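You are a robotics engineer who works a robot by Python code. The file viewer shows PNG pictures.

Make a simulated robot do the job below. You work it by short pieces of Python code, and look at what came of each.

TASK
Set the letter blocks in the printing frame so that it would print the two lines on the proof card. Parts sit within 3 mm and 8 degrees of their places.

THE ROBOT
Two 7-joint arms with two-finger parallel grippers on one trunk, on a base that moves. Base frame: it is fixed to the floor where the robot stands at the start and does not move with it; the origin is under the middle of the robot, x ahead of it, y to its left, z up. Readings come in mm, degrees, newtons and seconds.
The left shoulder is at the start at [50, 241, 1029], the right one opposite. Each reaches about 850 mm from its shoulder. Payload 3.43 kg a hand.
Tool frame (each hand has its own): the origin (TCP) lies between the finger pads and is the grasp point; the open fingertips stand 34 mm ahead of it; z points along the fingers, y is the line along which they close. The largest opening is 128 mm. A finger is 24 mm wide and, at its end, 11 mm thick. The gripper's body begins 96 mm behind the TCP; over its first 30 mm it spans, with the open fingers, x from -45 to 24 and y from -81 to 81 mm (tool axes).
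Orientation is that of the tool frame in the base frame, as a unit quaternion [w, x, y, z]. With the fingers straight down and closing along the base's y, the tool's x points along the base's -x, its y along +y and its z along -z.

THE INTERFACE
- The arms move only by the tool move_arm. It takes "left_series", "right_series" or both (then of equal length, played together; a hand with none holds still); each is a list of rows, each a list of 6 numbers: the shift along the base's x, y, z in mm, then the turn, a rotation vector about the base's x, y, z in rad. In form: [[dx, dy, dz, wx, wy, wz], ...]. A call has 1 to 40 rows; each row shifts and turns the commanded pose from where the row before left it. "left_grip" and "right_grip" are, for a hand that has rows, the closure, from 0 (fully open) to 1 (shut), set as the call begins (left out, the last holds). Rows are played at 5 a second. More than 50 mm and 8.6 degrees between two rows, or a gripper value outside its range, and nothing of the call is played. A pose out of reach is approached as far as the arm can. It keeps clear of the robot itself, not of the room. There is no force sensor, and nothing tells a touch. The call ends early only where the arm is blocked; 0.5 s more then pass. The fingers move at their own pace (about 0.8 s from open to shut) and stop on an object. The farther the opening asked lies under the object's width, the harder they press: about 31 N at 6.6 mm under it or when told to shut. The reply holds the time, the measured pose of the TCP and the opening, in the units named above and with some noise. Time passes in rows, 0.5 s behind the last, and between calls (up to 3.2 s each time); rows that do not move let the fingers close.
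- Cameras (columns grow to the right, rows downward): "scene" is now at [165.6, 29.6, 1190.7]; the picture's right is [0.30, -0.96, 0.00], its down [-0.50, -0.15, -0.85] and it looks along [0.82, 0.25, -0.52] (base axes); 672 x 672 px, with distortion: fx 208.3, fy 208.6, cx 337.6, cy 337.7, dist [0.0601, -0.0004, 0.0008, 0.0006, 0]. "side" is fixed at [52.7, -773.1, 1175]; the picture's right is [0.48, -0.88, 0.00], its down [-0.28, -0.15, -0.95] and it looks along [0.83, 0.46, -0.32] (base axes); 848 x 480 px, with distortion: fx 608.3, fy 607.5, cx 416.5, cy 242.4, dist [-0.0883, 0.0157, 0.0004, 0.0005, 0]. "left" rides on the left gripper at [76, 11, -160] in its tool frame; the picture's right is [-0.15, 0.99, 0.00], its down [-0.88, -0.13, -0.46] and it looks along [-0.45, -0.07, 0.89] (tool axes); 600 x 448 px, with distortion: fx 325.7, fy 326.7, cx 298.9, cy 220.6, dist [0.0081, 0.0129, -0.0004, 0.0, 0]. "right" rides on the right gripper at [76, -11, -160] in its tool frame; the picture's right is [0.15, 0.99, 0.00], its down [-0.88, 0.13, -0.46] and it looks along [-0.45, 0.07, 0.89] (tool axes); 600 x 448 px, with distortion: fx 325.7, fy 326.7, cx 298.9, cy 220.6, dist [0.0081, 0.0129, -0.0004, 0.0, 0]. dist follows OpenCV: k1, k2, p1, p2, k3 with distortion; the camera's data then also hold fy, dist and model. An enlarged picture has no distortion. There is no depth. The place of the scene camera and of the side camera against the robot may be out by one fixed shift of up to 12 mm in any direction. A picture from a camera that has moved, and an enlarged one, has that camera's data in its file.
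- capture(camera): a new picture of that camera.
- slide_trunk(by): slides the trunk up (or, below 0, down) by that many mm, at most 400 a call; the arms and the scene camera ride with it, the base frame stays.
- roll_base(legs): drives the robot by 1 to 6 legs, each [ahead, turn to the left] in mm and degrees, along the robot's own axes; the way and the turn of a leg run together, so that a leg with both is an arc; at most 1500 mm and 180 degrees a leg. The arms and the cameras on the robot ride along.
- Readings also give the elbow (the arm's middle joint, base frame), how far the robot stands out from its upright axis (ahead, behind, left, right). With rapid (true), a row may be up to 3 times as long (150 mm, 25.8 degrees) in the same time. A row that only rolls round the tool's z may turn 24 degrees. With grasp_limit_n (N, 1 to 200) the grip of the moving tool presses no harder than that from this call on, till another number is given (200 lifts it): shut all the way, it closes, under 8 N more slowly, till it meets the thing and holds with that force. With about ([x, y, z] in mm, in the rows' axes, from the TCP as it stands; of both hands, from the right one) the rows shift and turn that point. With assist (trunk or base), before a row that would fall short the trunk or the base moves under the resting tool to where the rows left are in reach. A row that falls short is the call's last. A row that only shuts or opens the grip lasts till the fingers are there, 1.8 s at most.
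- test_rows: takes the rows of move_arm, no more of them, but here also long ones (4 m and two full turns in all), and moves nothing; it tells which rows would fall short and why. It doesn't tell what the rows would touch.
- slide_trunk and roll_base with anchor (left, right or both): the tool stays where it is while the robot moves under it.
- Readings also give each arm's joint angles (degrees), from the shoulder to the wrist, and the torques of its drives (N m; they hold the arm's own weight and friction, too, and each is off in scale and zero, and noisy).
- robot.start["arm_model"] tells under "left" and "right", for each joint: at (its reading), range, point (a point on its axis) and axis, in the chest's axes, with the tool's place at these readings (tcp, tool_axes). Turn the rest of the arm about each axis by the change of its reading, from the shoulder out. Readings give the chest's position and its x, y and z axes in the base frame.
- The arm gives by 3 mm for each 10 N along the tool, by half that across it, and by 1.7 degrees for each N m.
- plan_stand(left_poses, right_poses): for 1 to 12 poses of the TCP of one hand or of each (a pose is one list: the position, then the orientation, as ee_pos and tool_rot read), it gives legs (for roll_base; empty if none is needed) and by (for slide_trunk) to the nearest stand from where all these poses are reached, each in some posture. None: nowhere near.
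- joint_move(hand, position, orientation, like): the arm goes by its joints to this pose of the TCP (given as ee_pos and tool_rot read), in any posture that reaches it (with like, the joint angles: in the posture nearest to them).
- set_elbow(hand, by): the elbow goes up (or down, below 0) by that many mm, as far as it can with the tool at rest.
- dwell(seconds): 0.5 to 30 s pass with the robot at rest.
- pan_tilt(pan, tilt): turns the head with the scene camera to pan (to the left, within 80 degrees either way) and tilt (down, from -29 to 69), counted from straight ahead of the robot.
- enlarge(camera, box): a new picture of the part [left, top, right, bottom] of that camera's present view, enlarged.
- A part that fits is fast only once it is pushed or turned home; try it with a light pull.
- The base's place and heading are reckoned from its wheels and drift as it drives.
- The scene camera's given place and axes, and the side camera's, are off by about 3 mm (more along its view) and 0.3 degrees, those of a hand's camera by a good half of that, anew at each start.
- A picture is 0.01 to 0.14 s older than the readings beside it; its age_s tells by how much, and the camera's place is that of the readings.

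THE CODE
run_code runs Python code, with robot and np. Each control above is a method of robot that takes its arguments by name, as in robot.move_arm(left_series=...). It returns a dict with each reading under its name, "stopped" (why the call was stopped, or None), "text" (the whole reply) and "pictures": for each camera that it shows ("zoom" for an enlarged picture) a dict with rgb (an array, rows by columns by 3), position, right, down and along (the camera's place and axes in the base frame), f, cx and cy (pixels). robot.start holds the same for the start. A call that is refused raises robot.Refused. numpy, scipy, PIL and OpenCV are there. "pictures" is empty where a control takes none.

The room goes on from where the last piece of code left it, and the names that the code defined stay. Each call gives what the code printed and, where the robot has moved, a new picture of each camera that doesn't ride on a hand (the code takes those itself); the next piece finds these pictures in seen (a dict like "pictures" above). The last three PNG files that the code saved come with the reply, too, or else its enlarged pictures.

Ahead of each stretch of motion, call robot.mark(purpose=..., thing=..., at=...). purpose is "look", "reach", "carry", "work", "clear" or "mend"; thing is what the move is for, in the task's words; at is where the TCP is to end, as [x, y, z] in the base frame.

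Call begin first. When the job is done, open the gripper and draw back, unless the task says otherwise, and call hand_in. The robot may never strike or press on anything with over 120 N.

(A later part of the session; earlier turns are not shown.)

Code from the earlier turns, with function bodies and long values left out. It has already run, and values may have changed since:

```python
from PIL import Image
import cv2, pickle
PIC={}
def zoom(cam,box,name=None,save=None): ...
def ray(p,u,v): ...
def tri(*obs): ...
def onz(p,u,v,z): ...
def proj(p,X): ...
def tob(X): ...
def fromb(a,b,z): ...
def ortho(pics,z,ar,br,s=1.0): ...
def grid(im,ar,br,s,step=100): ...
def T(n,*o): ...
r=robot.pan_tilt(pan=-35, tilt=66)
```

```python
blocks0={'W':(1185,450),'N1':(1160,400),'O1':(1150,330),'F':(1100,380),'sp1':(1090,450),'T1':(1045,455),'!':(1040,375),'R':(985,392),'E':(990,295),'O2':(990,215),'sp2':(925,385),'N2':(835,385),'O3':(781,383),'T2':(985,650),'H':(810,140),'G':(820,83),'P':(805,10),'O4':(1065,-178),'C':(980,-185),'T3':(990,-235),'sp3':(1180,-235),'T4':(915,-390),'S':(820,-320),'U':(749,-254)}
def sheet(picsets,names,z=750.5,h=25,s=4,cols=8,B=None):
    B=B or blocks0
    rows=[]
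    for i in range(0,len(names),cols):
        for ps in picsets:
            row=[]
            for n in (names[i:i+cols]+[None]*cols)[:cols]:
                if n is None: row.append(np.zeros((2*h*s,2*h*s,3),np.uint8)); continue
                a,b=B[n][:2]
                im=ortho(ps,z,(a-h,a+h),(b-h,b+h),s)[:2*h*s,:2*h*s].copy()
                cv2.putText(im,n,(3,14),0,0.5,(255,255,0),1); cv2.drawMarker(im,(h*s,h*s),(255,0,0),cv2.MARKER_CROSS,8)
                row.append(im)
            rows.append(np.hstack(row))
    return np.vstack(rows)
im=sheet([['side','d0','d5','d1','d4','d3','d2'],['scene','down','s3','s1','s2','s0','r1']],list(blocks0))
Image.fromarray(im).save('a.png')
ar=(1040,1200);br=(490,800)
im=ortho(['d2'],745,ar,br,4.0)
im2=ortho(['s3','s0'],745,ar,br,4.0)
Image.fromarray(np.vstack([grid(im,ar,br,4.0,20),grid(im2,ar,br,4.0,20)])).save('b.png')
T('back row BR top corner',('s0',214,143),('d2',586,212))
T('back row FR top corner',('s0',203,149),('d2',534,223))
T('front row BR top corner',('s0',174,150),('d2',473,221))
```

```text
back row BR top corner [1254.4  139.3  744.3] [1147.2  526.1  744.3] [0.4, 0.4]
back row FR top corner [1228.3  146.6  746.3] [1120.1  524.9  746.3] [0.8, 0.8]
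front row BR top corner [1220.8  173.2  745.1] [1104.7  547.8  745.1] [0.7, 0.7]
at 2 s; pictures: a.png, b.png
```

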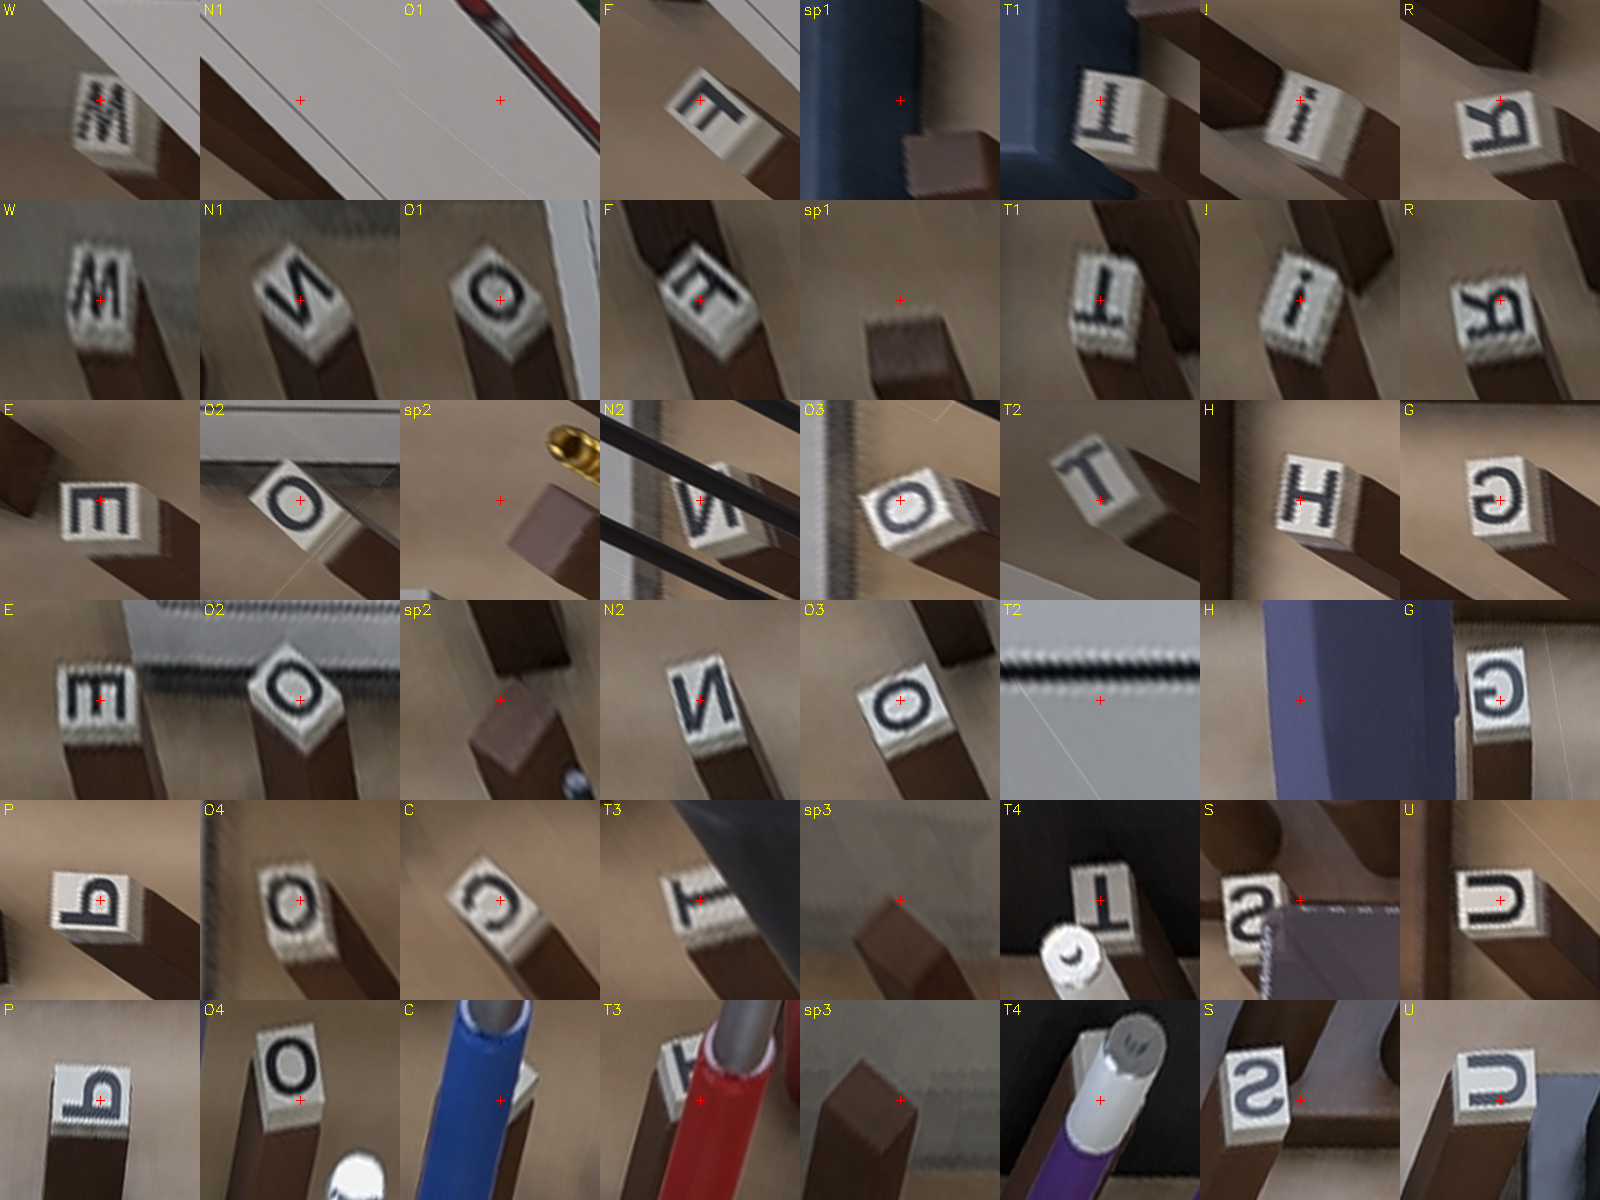

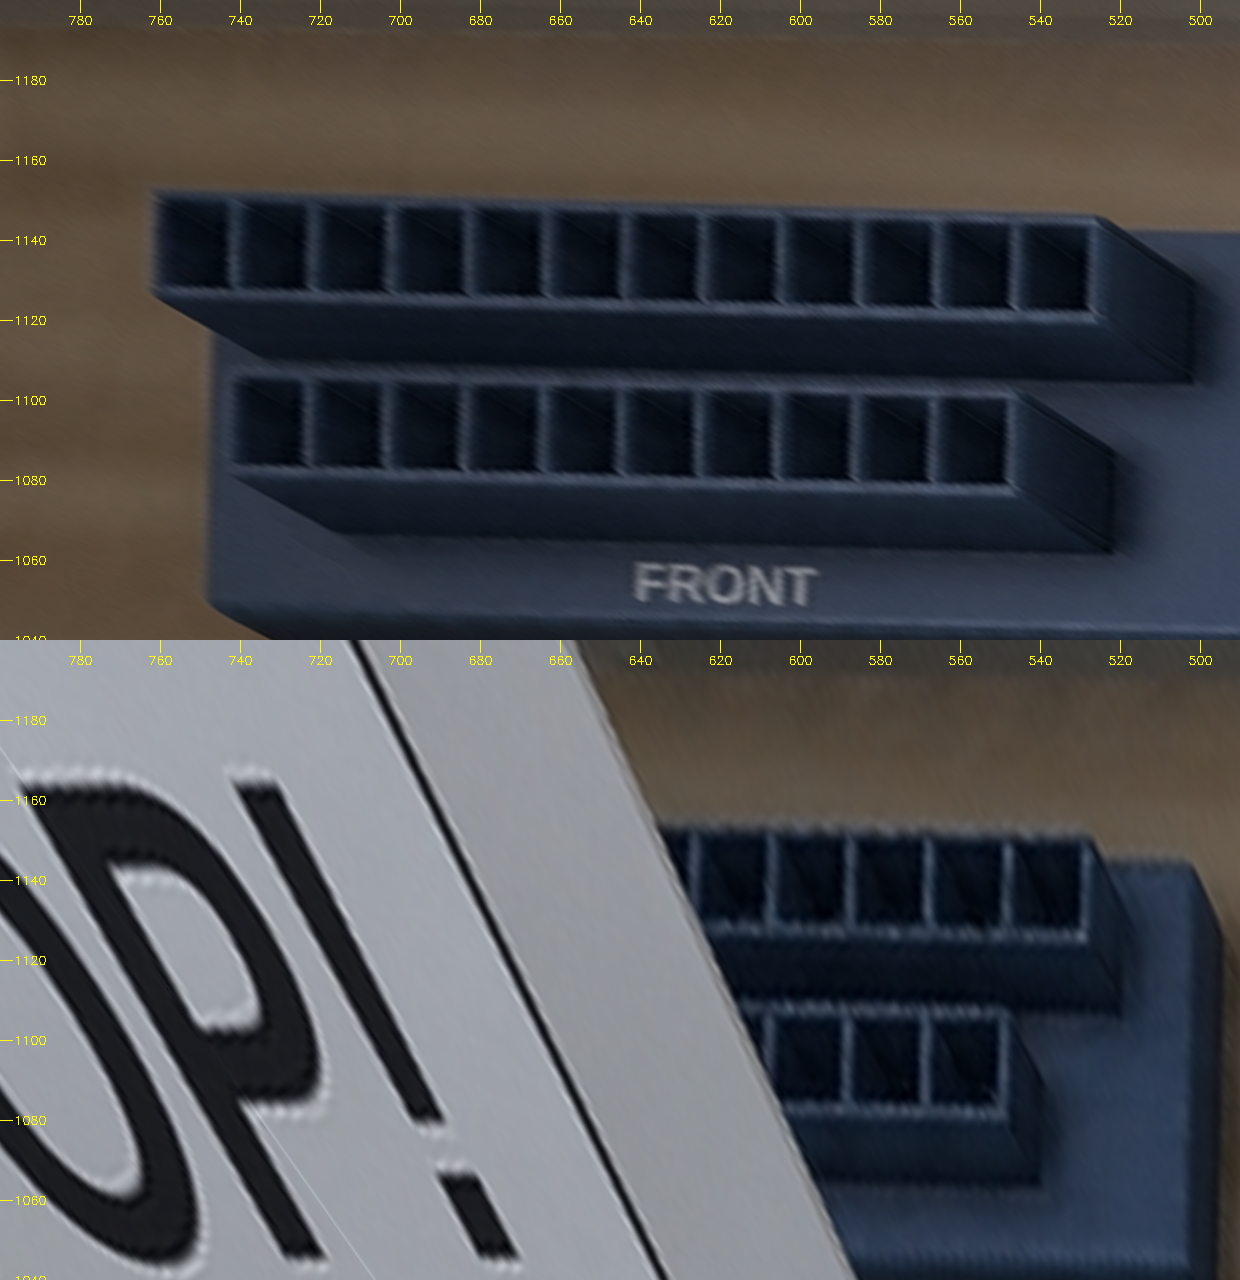

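```python
from scipy.spatial.transform import Rotation as Rot
from scipy.optimize import least_squares
AM=robot.start['arm_model']
def rodr(k,t):
    K=np.array([[0,-k[2],k[1]],[k[2],0,-k[0]],[-k[1],k[0],0]]); return np.eye(3)+np.sin(t)*K+(1-np.cos(t))*K@K
class Arm:
    def __init__(s,m):
        s.q0=np.array(m['at']);s.rng=np.array(m['range']);s.P=np.array(m['point']);s.ax=np.array(m['axis']);s.ax/=np.linalg.norm(s.ax,axis=1)[:,None]
        s.tcp=np.array(m['tcp']);U,_,V=np.linalg.svd(np.array(m['tool_axes']).T);s.R0=U@V
    def fk(s,q):
        R=np.eye(3);t=np.zeros(3);P=[];A=[]
        for i in range(7):
            P.append(R@s.P[i]+t);A.append(R@s.ax[i])
            Ri=rodr(s.ax[i],np.radians(q[i]-s.q0[i])); t=R@(s.P[i]-Ri@s.P[i])+t; R=R@Ri
        return R@s.tcp+t,R@s.R0,np.array(P),np.array(A)
ARM={k:Arm(AM[k]) for k in AM}
for q in [[0,0,0,0,0,0,0],[0,0,0,90,0,0,0],[0,90,0,2,0,0,0],[90,0,0,2,0,0,0],[0,0,0,30,0,0,0]]:
    p,R,P,A=ARM['right'].fk(q); print(q,p.round(),P[3].round(),P[5].round(),np.linalg.norm(P[5]-P[1]).round(),R.round(2).tolist())
def q2R(q): return Rot.from_quat([q[1],q[2],q[3],q[0]]).as_matrix()
def R2q(R): x,y,z,w=Rot.from_matrix(R).as_quat(); return [float(w),float(x),float(y),float(z)]
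def drawbox(im,p,lo,hi,pos,R,col):
    c=np.array([[x,y,z] for x in (lo[0],hi[0]) for y in (lo[1],hi[1]) for z in (lo[2],hi[2])],float)
    uv=proj(p,c@R.T+pos)
    for i in range(8):
        for j in range(i):
            if bin(i^j).count('1')==1: cv2.line(im,tuple(int(v*16) for v in uv[i]),tuple(int(v*16) for v in uv[j]),col,1,cv2.LINE_AA,4)
pos=np.array(robot.start['left_ee_pos']);R=q2R(robot.start['left_tool_rot'])
ims=[]
for nm in ['s5','w1']:
    im=PIC[nm]['rgb'].copy()
    drawbox(im,nm,(-12,64,0),(12,75,34),pos,R,(255,0,0));drawbox(im,nm,(-12,-75,0),(12,-64,34),pos,R,(255,0,0))
    drawbox(im,nm,(-12,-81,-96),(12,-64,0),pos,R,(255,255,0))
    drawbox(im,nm,(-24,-70,-150),(24,70,-96),pos,R,(0,255,0))
    drawbox(im,nm,(60,-8,-195),(100,30,-155),pos,R,(0,255,255))
    ims.append(im)
Image.fromarray(np.hstack(ims)).save('a.png')
ax=np.array([-0.8885,-0.4589,0]); print(proj('w1',[np.array([432.5,204.3,1189.7])+ax*t for t in (20,30,35,40,50)]))
Image.fromarray(cv2.resize(PIC['scene']['rgb'][600:,220:340],None,fx=5,fy=5)).save('b.png')
```

```text
[0, 0, 0, 0, 0, 0, 0] [  50. -241. -846.] [  70. -241. -310.] [  50. -241. -610.] 610.0 [[-1.0, -0.0, 0.0], [-0.0, 1.0, -0.0], [-0.0, -0.0, -1.0]]
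[0, 0, 0, 90, 0, 0, 0] [ 606. -241. -330.] [  70. -241. -310.] [ 370. -241. -330.] 460.0 [[0.0, -0.0, 1.0], [-0.0, 1.0, 0.0], [-1.0, -0.0, 0.0]]
[0, 90, 0, 2, 0, 0, 0] [   69. -1088.     0.] [  70. -551.    0.] [  60. -852.   -0.] 611.0 [[-1.0, -0.0, 0.04], [-0.04, -0.0, -1.0], [0.0, -1.0, 0.0]]
[90, 0, 0, 2, 0, 0, 0] [ 896. -241.   19.] [ 360. -241.   20.] [ 661. -241.   10.] 611.0 [[0.04, 0.0, 1.0], [-0.0, 1.0, -0.0], [-1.0, -0.0, 0.04]]
[0, 0, 0, 30, 0, 0, 0] [ 321. -241. -784.] [  70. -241. -310.] [ 203. -241. -580.] 600.0 [[-0.87, -0.0, 0.5], [-0.0, 1.0, -0.0], [-0.5, -0.0, -0.87]]
[[348.61773343 211.71732707]
 [344.77825083 211.85303884]
 [342.75458997 211.92456791]
 [340.65655719 211.99872575]
 [336.22035062 212.15552955]]
at 2 s; pictures: a.png, b.png
```

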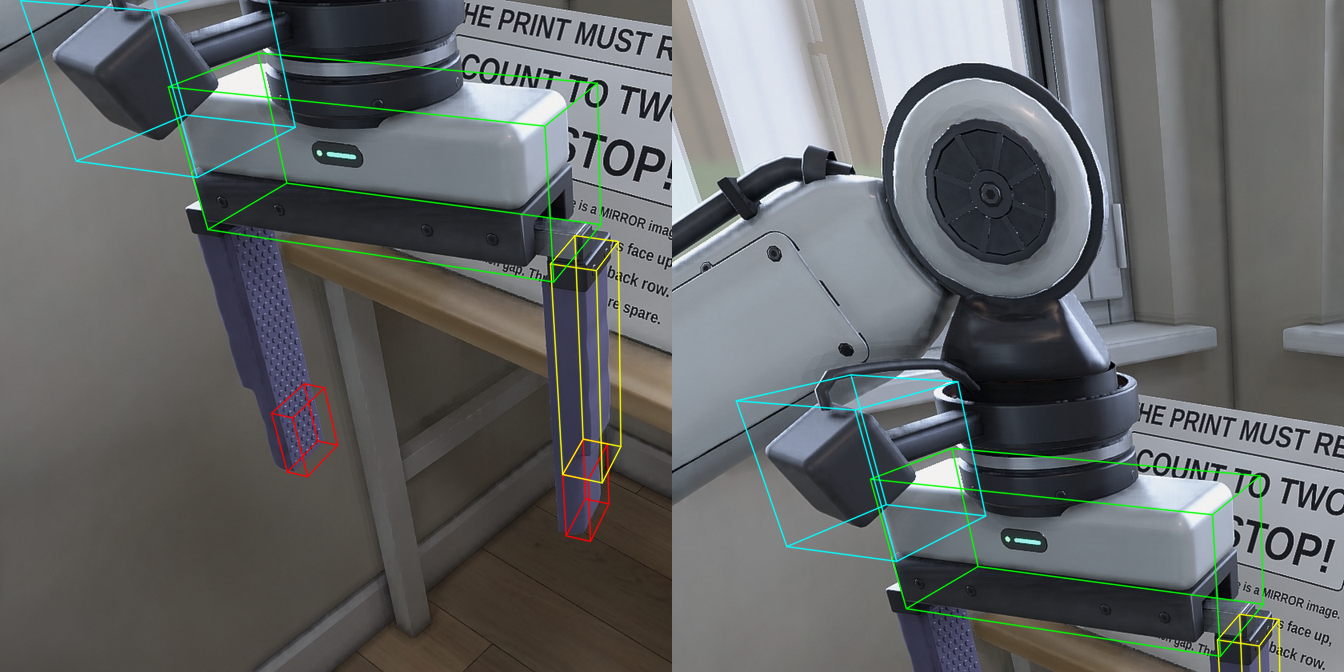

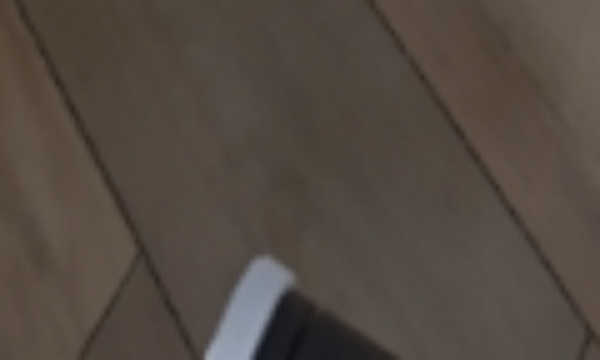

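```python
T('red pen',('r1',190,205),('d5',336,104))
T('blue pen',('r1',90,220),('d5',287,83))
T('batt1',('r1',333,288),('d5',484,218))
T('batt2',('r1',403,277),('d5',533,242))
T('batt3',('r1',473,266),('d5',587,267))
T('batt4',('r1',541,255),('d5',646,295))
T('cover knob',('r1',417,121),('d5',688,181))
T('cover hole1',('r1',345,150),('d5',632,170))
T('cover hole3',('r1',541,121),('d5',802,237))
T('cover FR top',('r1',578,141),('d1',437,246))
T('cover FR top',('r1',578,141),('d5',803,250))
T('tray back left',('r1',168,98),('d5',688,116))
T('clear box FL top',('r1',540,404),('d5',457,366))
T('clear box BL top',('r1',505,348),('d5',468,303))
T('clear box BR top',('r1',575,336),('d5',521,320))
T('clear box FR top',('r1',614,393),('d5',457,366))
T('black lid knob',('r1',403,478),('d5',362,332))
T('motor pin',('r1',645,230),('d5',743,335))
T('rod1',('r2',207,265),('d5',674,392))
T('S',('r1',393,394),('d5',464,298))
T('O4',('r1',52,204),('d5',532,116))
T('sp3',('r1',92,109),('d5',665,99))
T('lead1',('s0',261,284),('d4',195,62))
T('lead2',('s0',333,307),('d4',242,87))
T('lead3',('s0',409,329),('d4',292,112))
T('chuck1',('s0',345,277),('d4',426,102))
T('chuck2',('s0',404,296),('d4',472,123))
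T('chuck3',('s0',468,314),('d4',521,146))
T('brass1',('s0',528,357),('d4',575,205))
T('cap2',('s1',257,185),('d5',248,45))
T('cap3',('s1',343,210),('d5',283,60))
T('green cup',('s1',186,379),('d4',433,365))
T('blue cup',('s1',338,434),('d4',528,424))
T('spring1',('s1',274,260),('d4',747,284))
T('pencil card BL',('s0',409,268),('d4',648,132))
print('third card bl',tob(onz('d1',465,290,727)),'cover base',[tob(onz('r1',u,v,727)) for u,v in [(240,312),(290,330),(560,300)]],[tob(onz('d1',u,v,727)) for u,v in [(188,240),(421,347),(465,315)]])
ar=(700,1250);br=(-520,-80)
im=np.hstack([grid(ortho(['side','d5','d1'],z,ar,br,1.6),ar,br,1.6,50) for z in (750,812)])
Image.fromarray(im).save('a.png')
```

```text
red pen [ 717.4 -441.1  843.9] [ 819.6 -193.5  843.9] [2.2, 2.2]
blue pen [ 733.1 -395.7  843.7] [ 820.3 -145.5  843.7] [2.4, 2.4]
batt1 [ 730.1 -542.2  781.1] [ 863.4 -285.5  781.1] [2.3, 2.3]
batt2 [ 716.3 -579.4  781.4] [ 862.  -325.2  781.4] [2.4, 2.4]
batt3 [ 702.7 -617.1  781.9] [ 860.9 -365.2  781.9] [2.2, 2.2]
batt4 [ 690.  -655.2  781.7] [ 860.8 -405.4  781.7] [2.2, 2.2]
cover knob [ 801.  -653.1  803.2] [ 965.6 -368.6  803.2] [2.3, 2.3]
cover hole1 [ 815.5 -614.2  794.8] [ 967.1 -327.1  794.8] [2.3, 2.3]
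cover hole3 [ 776.1 -726.1  795.4] [ 964.8 -445.7  795.4] [2.2, 2.2]
cover FR top [ 748.  -728.4  797.3] [ 938.9 -456.7  797.3] [0.1, 0.1]
cover FR top [ 749.3 -729.3  797.7] [ 940.4 -457.1  797.7] [1.1, 1.1]
tray back left [ 998.  -615.7  761.9] [1140.9 -271.2  761.9] [3.0, 3.0]
clear box FL top [ 597.  -577.9  769.1] [ 748.3 -361.2  769.1] [5.3, 5.3]
clear box BL top [ 624.8 -571.7  787.4] [ 772.7 -346.6  787.4] [2.3, 2.3]
clear box BR top [ 612.1 -605.9  791.4] [ 771.4 -383.1  791.4] [0.7, 0.7]
clear box FR top [ 563.4 -589.1  789.3] [ 719.9 -382.4  789.3] [1.1, 1.1]
black lid knob [ 620.6 -508.7  749.2] [ 748.9 -288.1  749.2] [1.6, 1.6]
motor pin [ 669.5 -711.5  786. ] [ 859.  -465.3  786. ] [2.2, 2.2]
rod1 [ 552.5 -697.5  820.9] [ 743.6 -488.7  820.9] [1.8, 1.8]
S [ 680.5 -549.1  750.9] [ 818.5 -307.7  750.9] [1.4, 1.4]
O4 [ 956.8 -500.5  751.2] [1065.6 -174.8  751.2] [1.5, 1.5]
sp3 [1047.  -587.3  749.8] [1178.5 -228.8  749.8] [1.3, 1.3]
lead1 [848.7  59.  817.8] [787.3 322.5 817.8] [0.1, 0.1]
lead2 [832.   12.9 817.7] [785.9 273.5 817.7] [0.1, 0.1]
lead3 [816.6 -32.4 818.3] [785.5 225.6 818.3] [0.7, 0.7]
chuck1 [950.9   5.3 776.5] [901.1 303.6 776.5] [0.8, 0.8]
chuck2 [936.2 -35.8 776.3] [900.1 260.  776.3] [0.3, 0.3]
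chuck3 [921.6 -77.8 776.7] [899.4 215.5 776.7] [0.9, 0.9]
brass1 [ 907.6 -119.3  758.5] [899.2 171.7 758.5] [0.7, 0.7]
cap2 [ 932.5 -244.8  772.1] [962.2  60.4 772.1] [0.3, 0.3]
cap3 [ 915.8 -289.8  772.4] [960.5  12.4 772.4] [0.2, 0.2]
green cup [ 734.4 -176.   758.2] [752.5  63.5 758.2] [0.4, 0.4]
blue cup [ 711.2 -241.9  758.4] [751.2  -6.4 758.4] [0.1, 0.1]
spring1 [ 863.6 -244.   760. ] [896.5  39.5 760. ] [0.4, 0.4]
pencil card BL [1070.4  -46.6  730.9] [1030.9  291.9  730.9] [0.1, 0.1]
third card bl [1019.1 -446.8  727. ] cover base [array([ 971.7, -267.2,  727. ]), array([ 944.3, -290.5,  727. ]), array([ 927.5, -460.9,  727. ])] [array([ 936.4, -283.3,  727. ]), array([ 937.7, -456.7,  727. ]), array([ 991. , -459.8,  727. ])]
at 2 s; pictures: a.png
```

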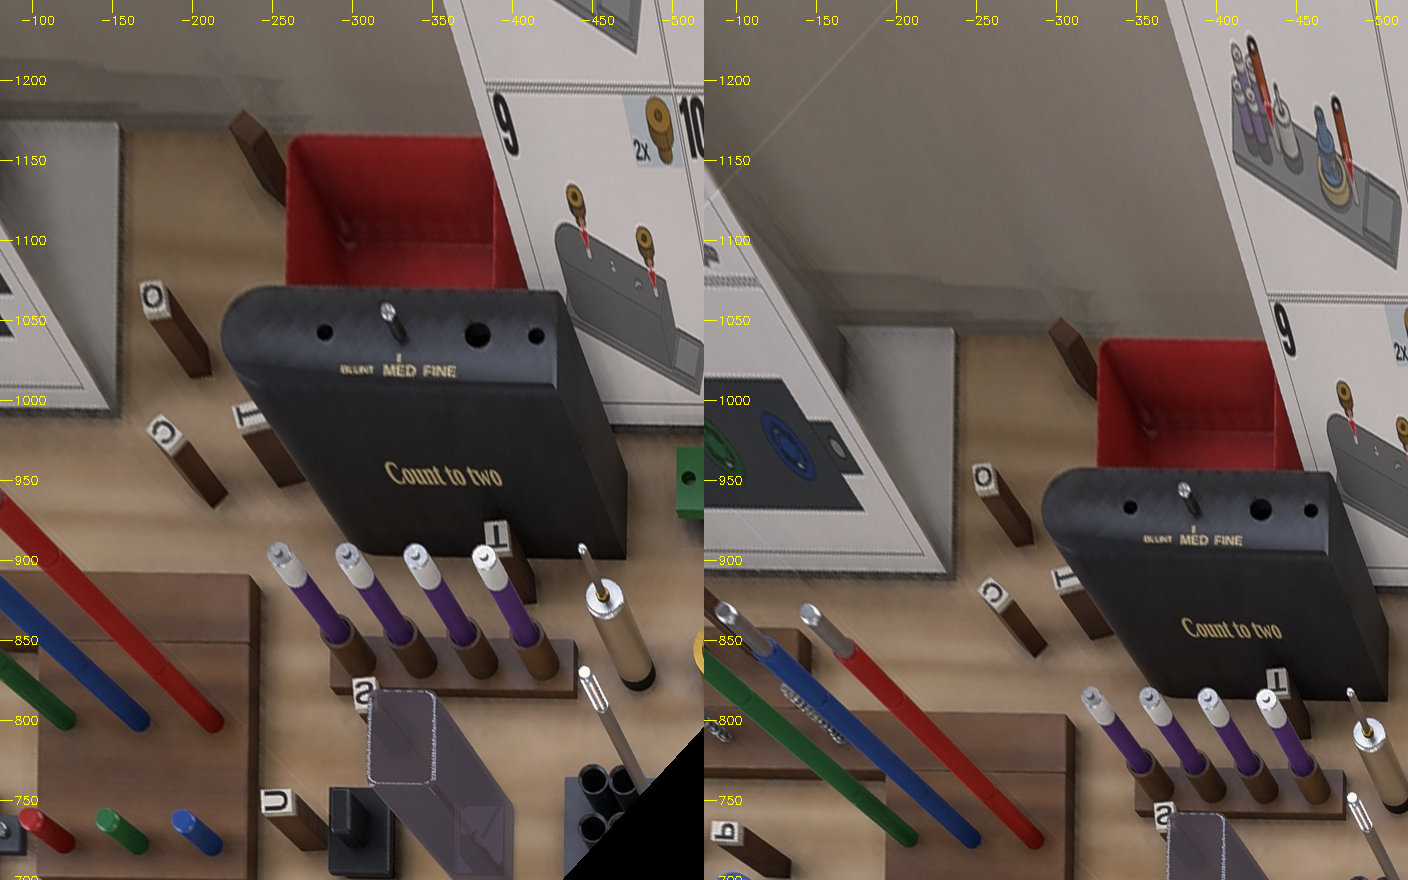

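```python
ZT=727.
def mkenv():
    E=[]
    def box(n,a0,a1,b0,b1,z0,z1): E.append((n,'b',np.array([(a0+a1)/2,(b0+b1)/2,(z0+z1)/2]),np.eye(3),np.abs(np.array([a1-a0,b1-b0,z1-z0]))/2))
    def slab(n,a0,a1,b0,b1,z1=991):
        d=np.array([a1-a0,0,z1-ZT]);L=np.linalg.norm(d);d=d/L
        R=np.stack([d,[0,1,0],np.cross(d,[0,1,0])],1)
        E.append((n,'b',np.array([(a0+a1)/2,(b0+b1)/2,(ZT+z1)/2]),R,np.array([L/2,abs(b1-b0)/2,3])))
    def cyl(n,a,b,r,z1): E.append((n,'c',np.array([a,b,ZT]),r,z1))
    box('wall',1248,1400,-2000,1200,0,1010); box('sill',1194,1400,-2000,852,1008,1037); box('pier',1248,1400,815,1200,1000,2000);box('window',1310,1400,-2000,1200,1000,2000)
    box('lwall',-1000,1400,995,1200,0,2000); box('lsill',-500,1158,945,1200,1008,1037)
    slab('card',744,893,458,872); box('cardfoot',744,935,458,872,ZT-5,ZT+3)
    d=np.array([-70,0,200.]);L=np.linalg.norm(d);d/=L
    E.append(('cardfin','b',np.array([925-35-25,665,ZT+100-9]),np.stack([d,[0,1,0],np.cross(d,[0,1,0])],1),np.array([L/2,120,26])))
    slab('pcard',1030,1183,-128,293); box('pfoot',1030,1224,-128,293,ZT-5,ZT+3); box('pfin',1120,1215,-45,210,ZT,880)
    slab('ccard',1017,1168,-950,-435)
    box('cover',938,992,-458,-295,ZT,797); cyl('cover2',965,-295,27,797); cyl('knob',965,-368,5,805)
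    box('tray',1040,1145,-410,-272,ZT,763)
    for i,b in enumerate([-97,-145,-193]): cyl('pen%d'%i,821,b,7.5,845)
    for i,b in enumerate([-97,-145,-193]): cyl('btn%d'%i,746,b,7,748)
    box('penplate',718,922,-214,-68,ZT-5,733); box('strip',880,925,-214,347,ZT-5,733); box('leadplate',722,885,207,347,ZT-5,733); box('capplate',920,988,-15,135,ZT-5,733)
    box('holder',722,780,-45,168,ZT-5,738)
    for i,b in enumerate([133,63.5,-6.4]): cyl('cup%d'%i,752,b,16.5,759)
    for i,b in enumerate([322.5,273.5,225.6]): cyl('lead%d'%i,786,b,3,819);cyl('leadh%d'%i,786,b,7,752)
    for i,b in enumerate([303.6,260,215.5]): cyl('chuck%d'%i,900,b,9,778);cyl('chuckh%d'%i,900,b,13,752)
    for i,b in enumerate([171.7,128,84,39.5,-5,-49]): cyl('small%d'%i,898,b,5,761)
    for i,b in enumerate([108,60.4,12.4]): cyl('cap%d'%i,962,b,8,773)
    for i,b in enumerate([-285.5,-325.2,-365.2,-405.4]): cyl('batt%d'%i,862,b,8,783);cyl('batth%d'%i,862,b,12,748)
    box('battplate',845,880,-425,-265,ZT-5,733)
    box('clearbox',720,775,-386,-343,ZT,792); box('lid',722,776,-307,-266,ZT,738); box('lidknob',736,762,-295,-281,ZT,750)
    cyl('motor',859,-465,13,770);cyl('motorpin',859,-465,3,787);cyl('rod',744,-489,4,822)
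    box('frame',1060,1165,511,778,ZT-5,736); box('rowB',1121,1152,525,762,ZT,745); box('rowF',1078,1108,546,743,ZT,745)
    return E
ENV=mkenv()
def sdf(e,P):
    if e[1]=='b':
        q=np.abs((P-e[2])@e[3])-e[4]
        return np.linalg.norm(np.maximum(q,0),axis=1)+np.minimum(q.max(1),0)
    dr=np.linalg.norm(P[:,:2]-e[2][:2],axis=1)-e[3]; dz=P[:,2]-e[4]
    return np.hypot(np.maximum(dr,0),np.maximum(dz,0))+np.minimum(np.maximum(dr,dz),0)
def boxpts(lo,hi,st):
    g=[np.linspace(lo[i],hi[i],max(2,int(np.ceil((hi[i]-lo[i])/st))+1)) for i in range(3)]
    P=np.stack(np.meshgrid(*g,indexing='ij'),-1).reshape(-1,3)
    m=np.any(np.isclose(P,lo)|np.isclose(P,hi),axis=1); return P[m]
def cylpts(r,z0,z1,st=12):
    return np.array([[r*np.cos(t),r*np.sin(t),z] for t in np.linspace(0,2*np.pi,20,endpoint=False) for z in np.linspace(z0,z1,max(2,int((z1-z0)/st)+1))])
BODY=np.vstack([boxpts((-24,-70,-152),(24,70,-96),12),boxpts((-45,-15,-150),(-24,15,-100),12),boxpts((58,-31,-196),(104,9,-150),12),boxpts((30,-18,-185),(60,0,-168),12),cylpts(39,-215,-150)])
_hp={}
def handpts(w):
    w=round(w)
    if w not in _hp:
        F=np.vstack([boxpts((-12,w/2,0),(12,w/2+11.5,34),6),boxpts((-12,w/2,-96),(12,w/2+17,0),8)])
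        _hp[w]=np.vstack([F,F*[1,-1,1]])
    return _hp[w]
def Rtool(g,phi=0,psi=0):
    g=np.radians(g);x=np.array([np.cos(g),np.sin(g),0]);z=np.array([0,0,-1.]);y=np.cross(z,x)
    R=np.stack([x,y,z],1)
    return R@rodr([0,1,0],np.radians(-phi))@rodr([1,0,0],np.radians(psi))
def clear(P,rad=0,env=None):
    best=(1e9,None)
    for e in (env or ENV):
        d=(sdf(e,P)-rad).min()
        if d<best[0]: best=(round(float(d),1),e[0])
    return best
def blockenv(B,skip):
    return [(n,'b',np.array([v[0],v[1],ZT+12]),rodr([0,0,1],np.radians(v[2])),np.array([10,8,12])) for n,v in B.items() if n not in skip]
BL={'W':(1186,450,-4),'N1':(1162,401,40),'O1':(1152,331,38),'F':(1101,380,45),'sp1':(1086,451,93),'T1':(1045,453,176),'!':(1041,375,162),'R':(983,391,100),'E':(989,297,90),'O2':(991,216,45),'sp2':(920,379,-35),'N2':(834,385,12),'O3':(781,383,110),'T2':(991,654,33),'H':(811,139,-8),'G':(822,84,5),'P':(805,12,-93),'O4':(1065,-175,5),'C':(980,-181,45),'T3':(991,-233,105),'sp3':(1178,-229,35),'T4':(915,-390,185),'S':(818,-308,5),'U':(750,-252,93)}
def tipz(phi): return 0
def grasp_pose(a,b,ztop,g,phi,psi=0,depth=11,off=0):
    # pad tip-edge centre 'depth' under the block's top, shifted 'off' along the camera side
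    R=Rtool(g,phi,psi); xh=np.array([np.cos(np.radians(g)),np.sin(np.radians(g)),0])
    tip=np.array([a,b,ztop-depth])+off*xh
    return tip-34*R[:,2],R
def hand_clear(p,R,w,env=None):
    env=env or ENV
    f=clear(handpts(w)@R.T+p,0,env); bd=clear(BODY@R.T+p,0,env); wr=clear((p-236*R[:,2])[None],45,env)
    return f,min(bd,wr,key=lambda x:x[0])
print(Rtool(0,30)@[0,0,-100])
for n,(a,b,al) in BL.items():
    if n in 'FRG': continue
    env=ENV+blockenv(BL,[n]); print(n)
    for k,lab,w in [(90,'fb',32),(-90,'fb',32),(0,'side',28),(180,'side',28)]:
        g=(al+k+180)%360-180; s=[]
        for phi in (0,15,-15,30,-30):
            p,R=grasp_pose(a,b,751,g,phi,depth=11-abs(phi)/8); f,bd=hand_clear(p,R,w,env)
            s.append('%d:%.0f/%.0f%s'%(phi,f[0],bd[0],'('+(f[1] if f[0]<3 else bd[1])+')' if f[0]<3 or bd[0]<12 else ''))
            if phi==0 and f[0]>=3 and bd[0]>=12: break
        print('   ',lab,g,' '.join(s))
```

```text
[50.          0.         86.60254038]
W
    fb 86 0:26/-37(sill) 15:26/-39(sill) -15:22/-31(sill) 30:24/-16(wall) -30:18/-23(pcard)
    fb -94 0:26/-37(sill) 15:22/-31(sill) -15:26/-39(sill) 30:18/-23(pcard) -30:24/-16(wall)
    side -4 0:14/-44(wall) 15:14/-76(wall) -15:13/7(wall) 30:-15/-77(wall) -30:12/33
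    side 176 0:14/-37(sill) 15:13/33 -15:14/-52(wall) 30:12/89 -30:-15/-77(wall)
N1
    fb 130 0:15/-13(sill) 15:13/32 -15:15/-40(sill) 30:11/61 -30:12/-46(wall)
    fb -50 0:15/-13(sill) 15:15/-41(wall) -15:13/17 30:12/-70(wall) -30:11/28
    side 40 0:25/-13(sill) 15:22/-42(wall) -15:26/12 30:8/-75(wall) -30:24/-1(pcard)
    side -140 0:25/-13(sill) 15:26/12 -15:22/-40(sill) 30:24/-1(pcard) -30:8/-62(wall)
O1
    fb 128 0:15/-3(sill) 15:19/15 -15:15/-40(sill) 30:22/45 -30:15/-32(wall)
    fb -52 0:15/-3(sill) 15:15/-40(sill) -15:19/0(pcard) 30:15/-55(wall) -30:22/35
    side 38 0:14/-3(sill) 15:18/-40(sill) -15:10/-3(pcard) 30:18/-71(wall) -30:-3/-3(pcard)
    side -142 0:14/-3(sill) 15:10/-3(pcard) -15:18/-40(sill) 30:-3/-3(pcard) -30:18/-55(wall)
sp1
    fb -177 0:19/63
    fb 3 0:19/38
    side 93 0:5/63
    side -87 0:5/58
T1
    fb -94 0:5/82
    fb 86 0:5/100
    side 176 0:20/50
    side -4 0:20/58
!
    fb -108 0:17/38
    fb 72 0:17/38
    side 162 0:32/58
    side -18 0:32/41
E
    fb -180 0:29/67
    fb 0 0:29/41
    side 90 0:17/44
    side -90 0:17/44
O2
    fb 135 0:13/45
    fb -45 0:13/45
    side 45 0:14/45
    side -135 0:14/45
sp2
    fb 55 0:13/24
    fb -125 0:13/24
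    side -35 0:8/40
    side 145 0:8/16
N2
    fb 102 0:15/21
    fb -78 0:15/26
    side 12 0:13/-0(card) 15:16/-3(card) -15:12/14 30:16/31 -30:12/34
    side -168 0:13/-0(card) 15:12/14 -15:16/-3(card) 30:12/34 -30:16/31
O3
    fb -160 0:9/35
    fb 20 0:9/10(card) 15:13/2(card) -15:8/48 30:14/-12(card) -30:8/55
    side 110 0:15/28
    side -70 0:15/28
T2
    fb 123 0:28/21
    fb -57 0:28/42
    side 33 0:34/53
    side -147 0:34/12
H
    fb 82 0:3/75(holder) 15:5/48 -15:2/102(holder) 30:5/25 -30:2/82(holder)
    fb -98 0:3/68(holder) 15:2/91(holder) -15:5/45 30:2/42(holder) -30:5/25
    side -8 0:16/53
    side 172 0:16/53
P
    fb -3 0:12/40
    fb 177 0:12/40
    side -93 0:2/79(holder) 15:1/47(holder) -15:1/102(holder) 30:-0/13(holder) -30:0/84(holder)
    side 87 0:2/63(holder) 15:1/96(holder) -15:1/27(holder) 30:0/42(holder) -30:-0/-0(holder)
O4
    fb 95 0:32/17
    fb -85 0:32/17
    side 5 0:15/7(pcard) 15:12/-3(pcard) -15:16/36 30:12/-22(wall) -30:17/52
    side -175 0:15/21
C
    fb 135 0:20/58
    fb -45 0:20/58
    side 45 0:15/70
    side -135 0:15/83
T3
    fb -165 0:8/73
    fb 15 0:8/69
    side 105 0:15/73
    side -75 0:15/73
sp3
    fb 125 0:22/-29(sill) 15:25/7(pcard) -15:17/-40(sill) 30:25/-2(pcard) -30:-0/-53(wall)
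    fb -55 0:22/-29(sill) 15:17/-47(wall) -15:25/11(sill) 30:-0/-73(wall) -30:25/-2(pcard)
    side 35 0:40/-29(sill) 15:15/-66(wall) -15:32/17 30:-10/-77(wall) -30:23/34
    side -145 0:40/-29(sill) 15:32/28 -15:15/-40(sill) 30:23/63 -30:-10/-77(wall)
T4
    fb -85 0:-11/65(cover) 15:-12/64(cover) -15:-10/64(cover) 30:-13/49(cover) -30:-9/44(cover)
    fb 95 0:-11/65(cover) 15:-10/64(cover) -15:-12/63(cover) 30:-9/44(cover) -30:-13/49(cover)
    side -175 0:8/69
    side 5 0:8/69
S
    fb 95 0:5/78
    fb -85 0:5/68
    side 5 0:15/44
    side -175 0:15/44
U
    fb -177 0:1/49(lidknob) 15:1/75(lidknob) -15:1/19(lid) 30:-0/74(lid) -30:-0/5(lid)
    fb 3 0:1/49(lidknob) 15:1/19(lid) -15:1/75(lidknob) 30:-0/5(lid) -30:-0/74(lid)
    side 93 0:2/35(lid) 15:7/16 -15:1/65(lid) 30:12/11(pen1) -30:2/45(lid)
    side -87 0:2/35(lid) 15:1/65(lid) -15:7/16 30:2/52(lid) -30:12/11(pen1)
at 2 s; pictures: none, as the robot has not moved
```

```python
def Rz(d): return rodr([0,0,1],np.radians(d))
def ik(arm,p,R,q0,sw=None,iters=60):
    q=np.array(q0,float);lo=arm.rng[:,0]+1;hi=arm.rng[:,1]-1
    for _ in range(iters):
        pp,RR,P,A=arm.fk(q)
        e=np.r_[(p-pp)/300,Rot.from_matrix(R@RR.T).as_rotvec()]
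        J=np.vstack([np.cross(A,pp-P).T/300,A.T])
        if sw is not None:
            Je=np.cross(A,P[3]-P).T/300; Je[:,3:]=0
            e=np.r_[e,(sw-P[3][2])/300*0.3]; J=np.vstack([J,Je[2]*0.3])
        if np.linalg.norm(e)<2e-4: break
        dq=np.degrees(J.T@np.linalg.solve(J@J.T+1e-3*np.eye(len(e)),e))
        dq*=min(1,15/np.abs(dq).max()); q=np.clip(q+dq,lo,hi)
    pp,RR,P,A=arm.fk(q)
    return q,np.linalg.norm(p-pp),np.degrees(np.linalg.norm(Rot.from_matrix(R@RR.T).as_rotvec()))
def armpts(arm,q):
    pp,RR,P,A=arm.fk(q)
    S,E,W=P[1],P[3],P[5]
    pts=[S+(E-S)*t for t in np.linspace(0,1,8)]+[E]+[E+(W-E)*t for t in np.linspace(0.1,0.9,12)]+[W+A[5]*t for t in (-12,0,12)]
    rad=[60]*8+[70]+list(np.linspace(52,42,12))+[42]*3
    return np.array(pts),np.array(rad)
def solve_all(p,R,stand,side='right'):
    # all elbow places: analytic circle + numeric
    a0,b0,h,cz=stand; Rb=Rz(h); o=np.array([a0,b0,cz])
    pc=Rb.T@(p-o);Rc=Rb.T@R; arm=ARM[side]; out=[]
    W=pc-236*Rc[:,2]; d=np.linalg.norm(W-arm.P[1])
    if d>606: return [],d
    for seed in SEEDS:
        for j7 in (-110,0,110):
            s=list(seed)+[j7]
            q,e1,e2=ik(arm,pc,Rc,s,iters=40)
            if e1<1 and e2<0.5:
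                P,rad=armpts(arm,q); c=clear(P@Rb.T+o,rad)
                out.append((c,q.round(),(Rb@arm.fk(q)[2][3]+o).round(),(np.minimum(q-arm.rng[:,0],arm.rng[:,1]-q)).min().round()))
                break
    return out,d
SEEDS=[(98,27,-68,96,-78,114),(60,60,-60,60,-60,90),(20,70,0,50,-90,80),(90,70,-90,50,0,-70),(90,70,-150,50,0,80),(0,80,-90,50,0,-70),(30,50,30,60,90,-90)]
def slotB(i): return np.array([1133.5+i*0.48,536.5+19.6*i])
def slotF(j): return np.array([1090.5+j*0.48,556.5+19.6*j])
stand=(420,470,90,1230)
for nm,s in [('B0',slotB(0)),('B11',slotB(11)),('F0',slotF(0)),('F9',slotF(9))]:
    p,R=grasp_pose(s[0],s[1],760,-91.4,0)
    out,d=solve_all(p,R,stand); print(nm,round(d),hand_clear(p,R,30)[1])
    for o in out: print('   ',o)
```

```text
B0 518 (15.5, 'sill')
    ((10.8, 'sill'), array([  88.,  114., -135.,   72.,  -71.,   47.,  131.]), array([ 951.,  408., 1220.]), np.float64(12.0))
    ((17.5, 'sill'), array([ -4., 101., -84.,  72.,  -4.,  29.,  96.]), array([ 969.,  525., 1270.]), np.float64(46.0))
    ((11.3, 'sill'), array([ -46.,   43.,   57.,   72., -119.,   82.,  128.]), array([ 886.,  374., 1073.]), np.float64(20.0))
    ((11.5, 'sill'), array([  75.,  109., -132.,   72.,  122.,  -41.,  -53.]), array([ 959.,  432., 1240.]), np.float64(15.0))
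    ((12.0, 'sill'), array([  67.,  107., -129.,   72.,  -52.,   38.,  124.]), array([ 962.,  444., 1248.]), np.float64(18.0))
    ((16.7, 'sill'), array([ -34.,  103.,  -64.,   72., -163.,  -30.,  -98.]), array([ 967.,  557., 1269.]), np.float64(1.0))
    ((3.1, 'card'), array([-33.,  38.,  64.,  72.,  46., -91., -59.]), array([ 866.,  400., 1030.]), np.float64(24.0))
B11 571 (10.2, 'sill')
    ((4.1, 'sill'), array([  56.,   81., -101.,   49.,  -61.,   54.,  141.]), array([ 964.,  575., 1188.]), np.float64(31.0))
    ((3.8, 'sill'), array([ 25.,  80., -59.,  49., -74.,  59., 143.]), array([ 963.,  560., 1169.]), np.float64(29.0))
    ((3.8, 'sill'), array([  -0.,   68.,   -4.,   49., -105.,   73.,  143.]), array([ 948.,  539., 1112.]), np.float64(29.0))
    ((3.8, 'sill'), array([ 20.,  79., -51.,  49., 103., -60., -36.]), array([ 963.,  557., 1165.]), np.float64(47.0))
    ((4.8, 'sill'), array([  83.,   78., -140.,   49.,  -45.,   49.,  136.]), array([ 961.,  596., 1205.]), np.float64(7.0))
    ((3.9, 'sill'), array([ 26.,  80., -60.,  49., 106., -59., -37.]), array([ 963.,  560., 1170.]), np.float64(47.0))
    ((4.7, 'sill'), array([  4.,  55.,  21.,  49.,  48., -84., -43.]), array([ 921.,  550., 1062.]), np.float64(31.0))
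F0 480 (58.5, 'sill')
    ((52.0, 'sill'), array([  79.,  114., -129.,   84.,  -77.,   42.,  144.]), array([ 950.,  407., 1239.]), np.float64(18.0))
    ((59.5, 'sill'), array([-12., 105., -76.,  84.,  -6.,  21., 101.]), array([ 965.,  538., 1292.]), np.float64(42.0))
    ((31.8, 'card'), array([ -46.,   39.,   56.,   84., -122.,   84.,  136.]), array([ 867.,  360., 1062.]), np.float64(20.0))
    ((52.4, 'sill'), array([  69.,  111., -125.,   84.,  111.,  -37.,  -39.]), array([ 956.,  426., 1254.]), np.float64(22.0))
    ((52.7, 'sill'), array([  60.,  109., -121.,   84.,  -63.,   34.,  139.]), array([ 960.,  441., 1264.]), np.float64(26.0))
    ((58.3, 'sill'), array([ -41.,  109.,  -58.,   84., -152.,  -23., -105.]), array([ 959.,  584., 1288.]), np.float64(12.0))
    ((-9.1, 'card'), array([-34.,  33.,  62.,  84.,  45., -93., -51.]), array([ 843.,  386., 1016.]), np.float64(22.0))
F9 527 (54.2, 'sill')
    ((46.6, 'sill'), array([  59.,   89., -104.,   68.,  -70.,   49.,  153.]), array([ 971.,  539., 1213.]), np.float64(19.0))
    ((46.5, 'sill'), array([ 10.,  89., -54.,  68., -72.,  50., 154.]), array([ 971.,  536., 1209.]), np.float64(18.0))
    ((46.6, 'sill'), array([ -23.,   65.,   17.,   68., -109.,   74.,  154.]), array([ 944.,  488., 1106.]), np.float64(18.0))
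    ((46.6, 'sill'), array([ 25.,  89., -69.,  68., 108., -49., -26.]), array([ 971.,  537., 1210.]), np.float64(56.0))
    ((46.6, 'sill'), array([  82.,   89., -128.,   68.,  -69.,   48.,  153.]), array([ 971.,  541., 1215.]), np.float64(19.0))
    ((46.6, 'sill'), array([ 25.,  89., -69.,  68., 108., -49., -26.]), array([ 971.,  537., 1210.]), np.float64(56.0))
    ((-25.1, 'card'), array([-10.,  49.,  32.,  68.,  47., -89., -36.]), array([ 903.,  502., 1036.]), np.float64(26.0))
at 2 s; pictures: none, as the robot has not moved
```

```python
L=[[-14,11,-8,0,0,0]]*10
Rr=[[-11,-29,-3,0,0,0]]*10
r=robot.test_rows(left_series=L,right_series=Rr); print(r['text'])
for side,d in [('left',[-140,110,-80]),('right',[-110,-290,-30])]:
    arm=ARM[side]; q=arm.q0.copy()
    for t in np.linspace(0,1,11)[1:]:
        q,e1,e2=ik(arm,arm.tcp+t*np.array(d),arm.R0,q)
    print(side,q.round(),e1,arm.fk(q)[2][3].round())
```

```text
every row is in reach
left [  84.   81.  -64.  136.  104. -104.   56.] 0.0015540066343504657 [116. 545.   2.]
right [ 108.   86.  -78.  119.  -73.  114. -143.] 4.879310807804377 [  89. -549.   17.]
at 2 s; pictures: scene, side
```

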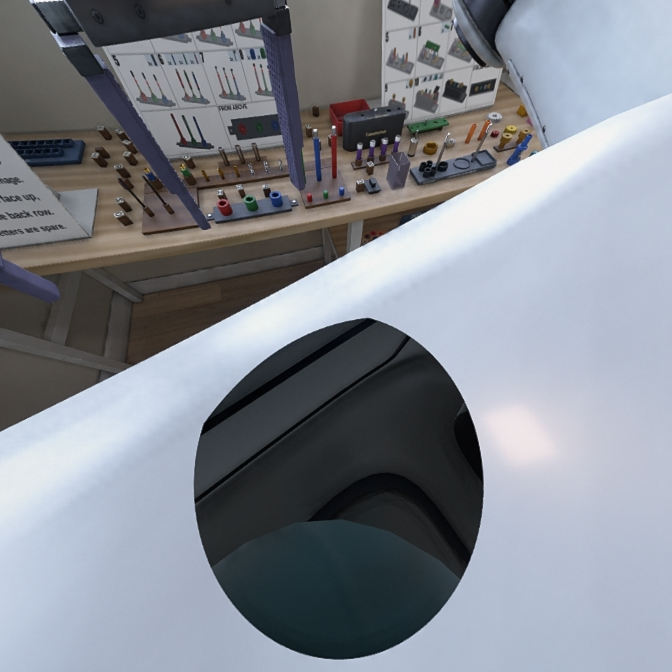

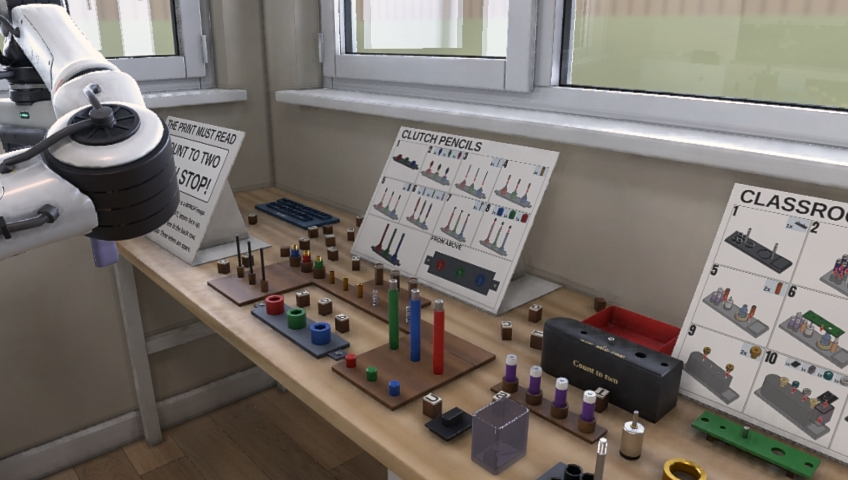

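```python
robot.mark(purpose="reach", thing="letter blocks and printing frame", at=[316,-400,1085])
r=robot.slide_trunk(by=180)
def ease(n):
    t=np.linspace(0,1,n+1); s=t*t*(3-2*t); return np.diff(s)
w=ease(12)
L=[[-140*k,110*k,-90*k,0,0,0] for k in w]
Rr=[[-110*k,-290*k,-70*k,0,0,np.radians(60)*k] for k in w]
r=robot.move_arm(left_series=L,right_series=Rr,right_grip=1-32/128)
print(r['text'])
r=robot.pan_tilt(pan=0,tilt=25)
zoom('side',[110,105,270,275],'card','a.png')
zoom('scene',[215,270,345,400],'card2','b.png')
```

```text
t: 7.3
left_ee_pos: [314.6, 298.4, 1056.8]
left_tool_rot: [0.0, 0.0, 1.0, -0.001]
left_gripper_width: 127.8
left_joint angles: [93.4, 75.6, -74.8, 132.7, 103.5, -102.9, 58.7]
left_joint torques: [6.52, -0.81, 4.05, -3.49, 0.1, -0.07, 0.14]
left_elbow: [145.2, 538.4, 1222.3]
right_ee_pos: [342.9, -329.8, 1099.2]
right_tool_rot: [0.0, -0.382, 0.924, 0.001]
right_gripper_width: 32.0
right_joint angles: [80.6, 71.8, -53.0, 122.0, -76.7, 115.0, -172.5]
right_joint torques: [7.96, 1.1, 5.22, -1.56, 0.02, 0.08, 0.08]
right_elbow: [161.1, -531.7, 1206.1]
right hand out of reach, approached as far as the arm can: row 9 (row 9: joint 6, 7 at its end (1 is at the shoulder); short by 30.0 mm and 6.0 degrees)
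left joints allow a turn about the tool's z of: [230.0, -110.0]
right joints allow a turn about the tool's z of: [340.0, 0.0]
trunk travel left (down, up): [-380.0, 21.0]
robot x, y, heading: [0.1, -3.2, 0.0]
stands out: [406.0, 280.0, 600.0, 600.0]
chest position: [-0.3, 1.2, 1211.1]
chest axes: [[1.0, -0.0001, 0.0001], [0.0001, 1.0, 0.0], [-0.0001, 0.0, 1.0]]
head pan, tilt: [-35.0, 66.0]
at 9 s; pictures: scene, side, a.png, b.png
```

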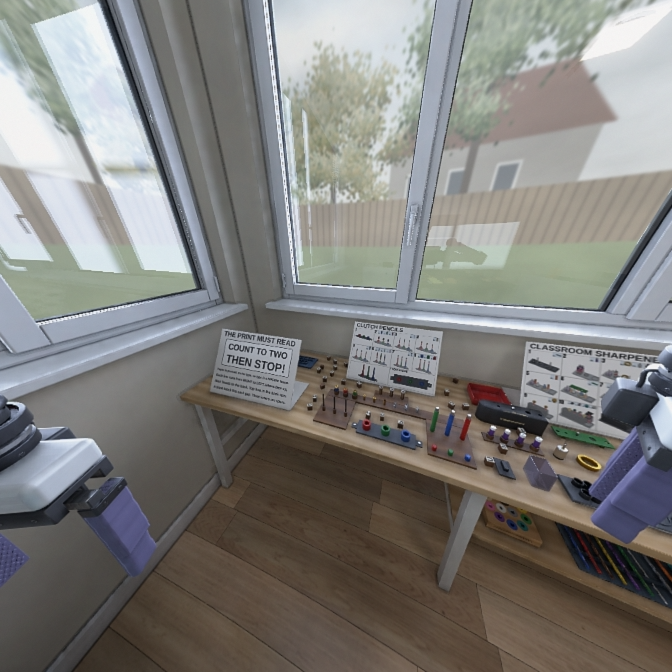

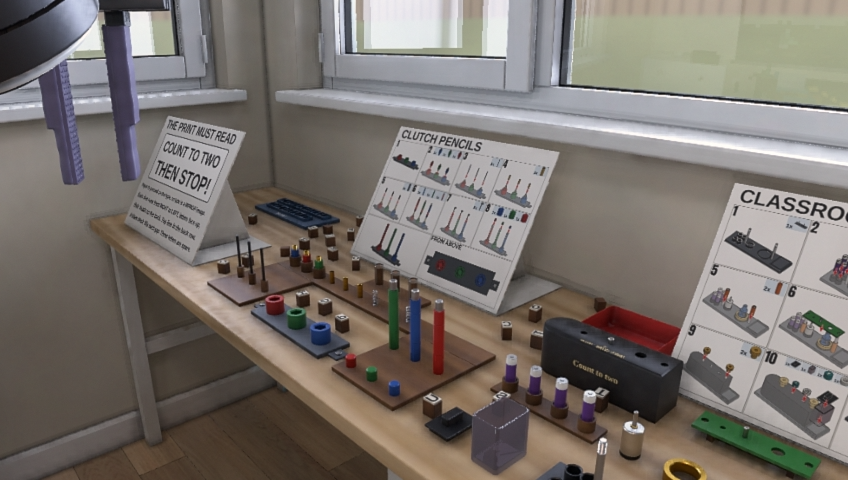

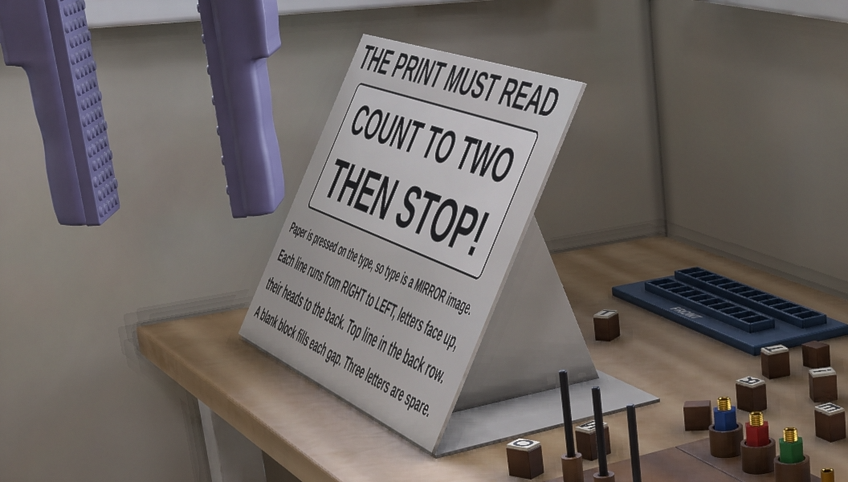

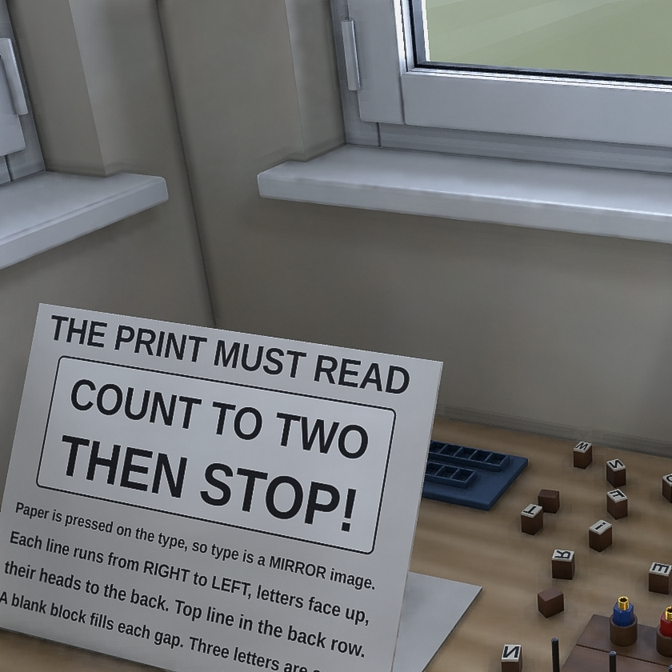

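```python
zoom('scene',[295,335,407,447],'h1','a.png')
zoom('scene',[420,360,532,472],'h2','b.png')
zoom('scene',[170,320,290,440],'h3')
zoom('scene',[350,360,462,472],'h4')
zoom('scene',[470,390,582,502],'h5')
PIC['scene2']=seen['scene']
ar=(650,1300);br=(-600,1000)
im=ortho(['scene2','h3','h5','h4','h2','h1'],750,ar,br,1.0)
Image.fromarray(grid(im,ar,br,1.0)).save('c.png')
```

```text
at 9 s; pictures: a.png, b.png, c.png
```

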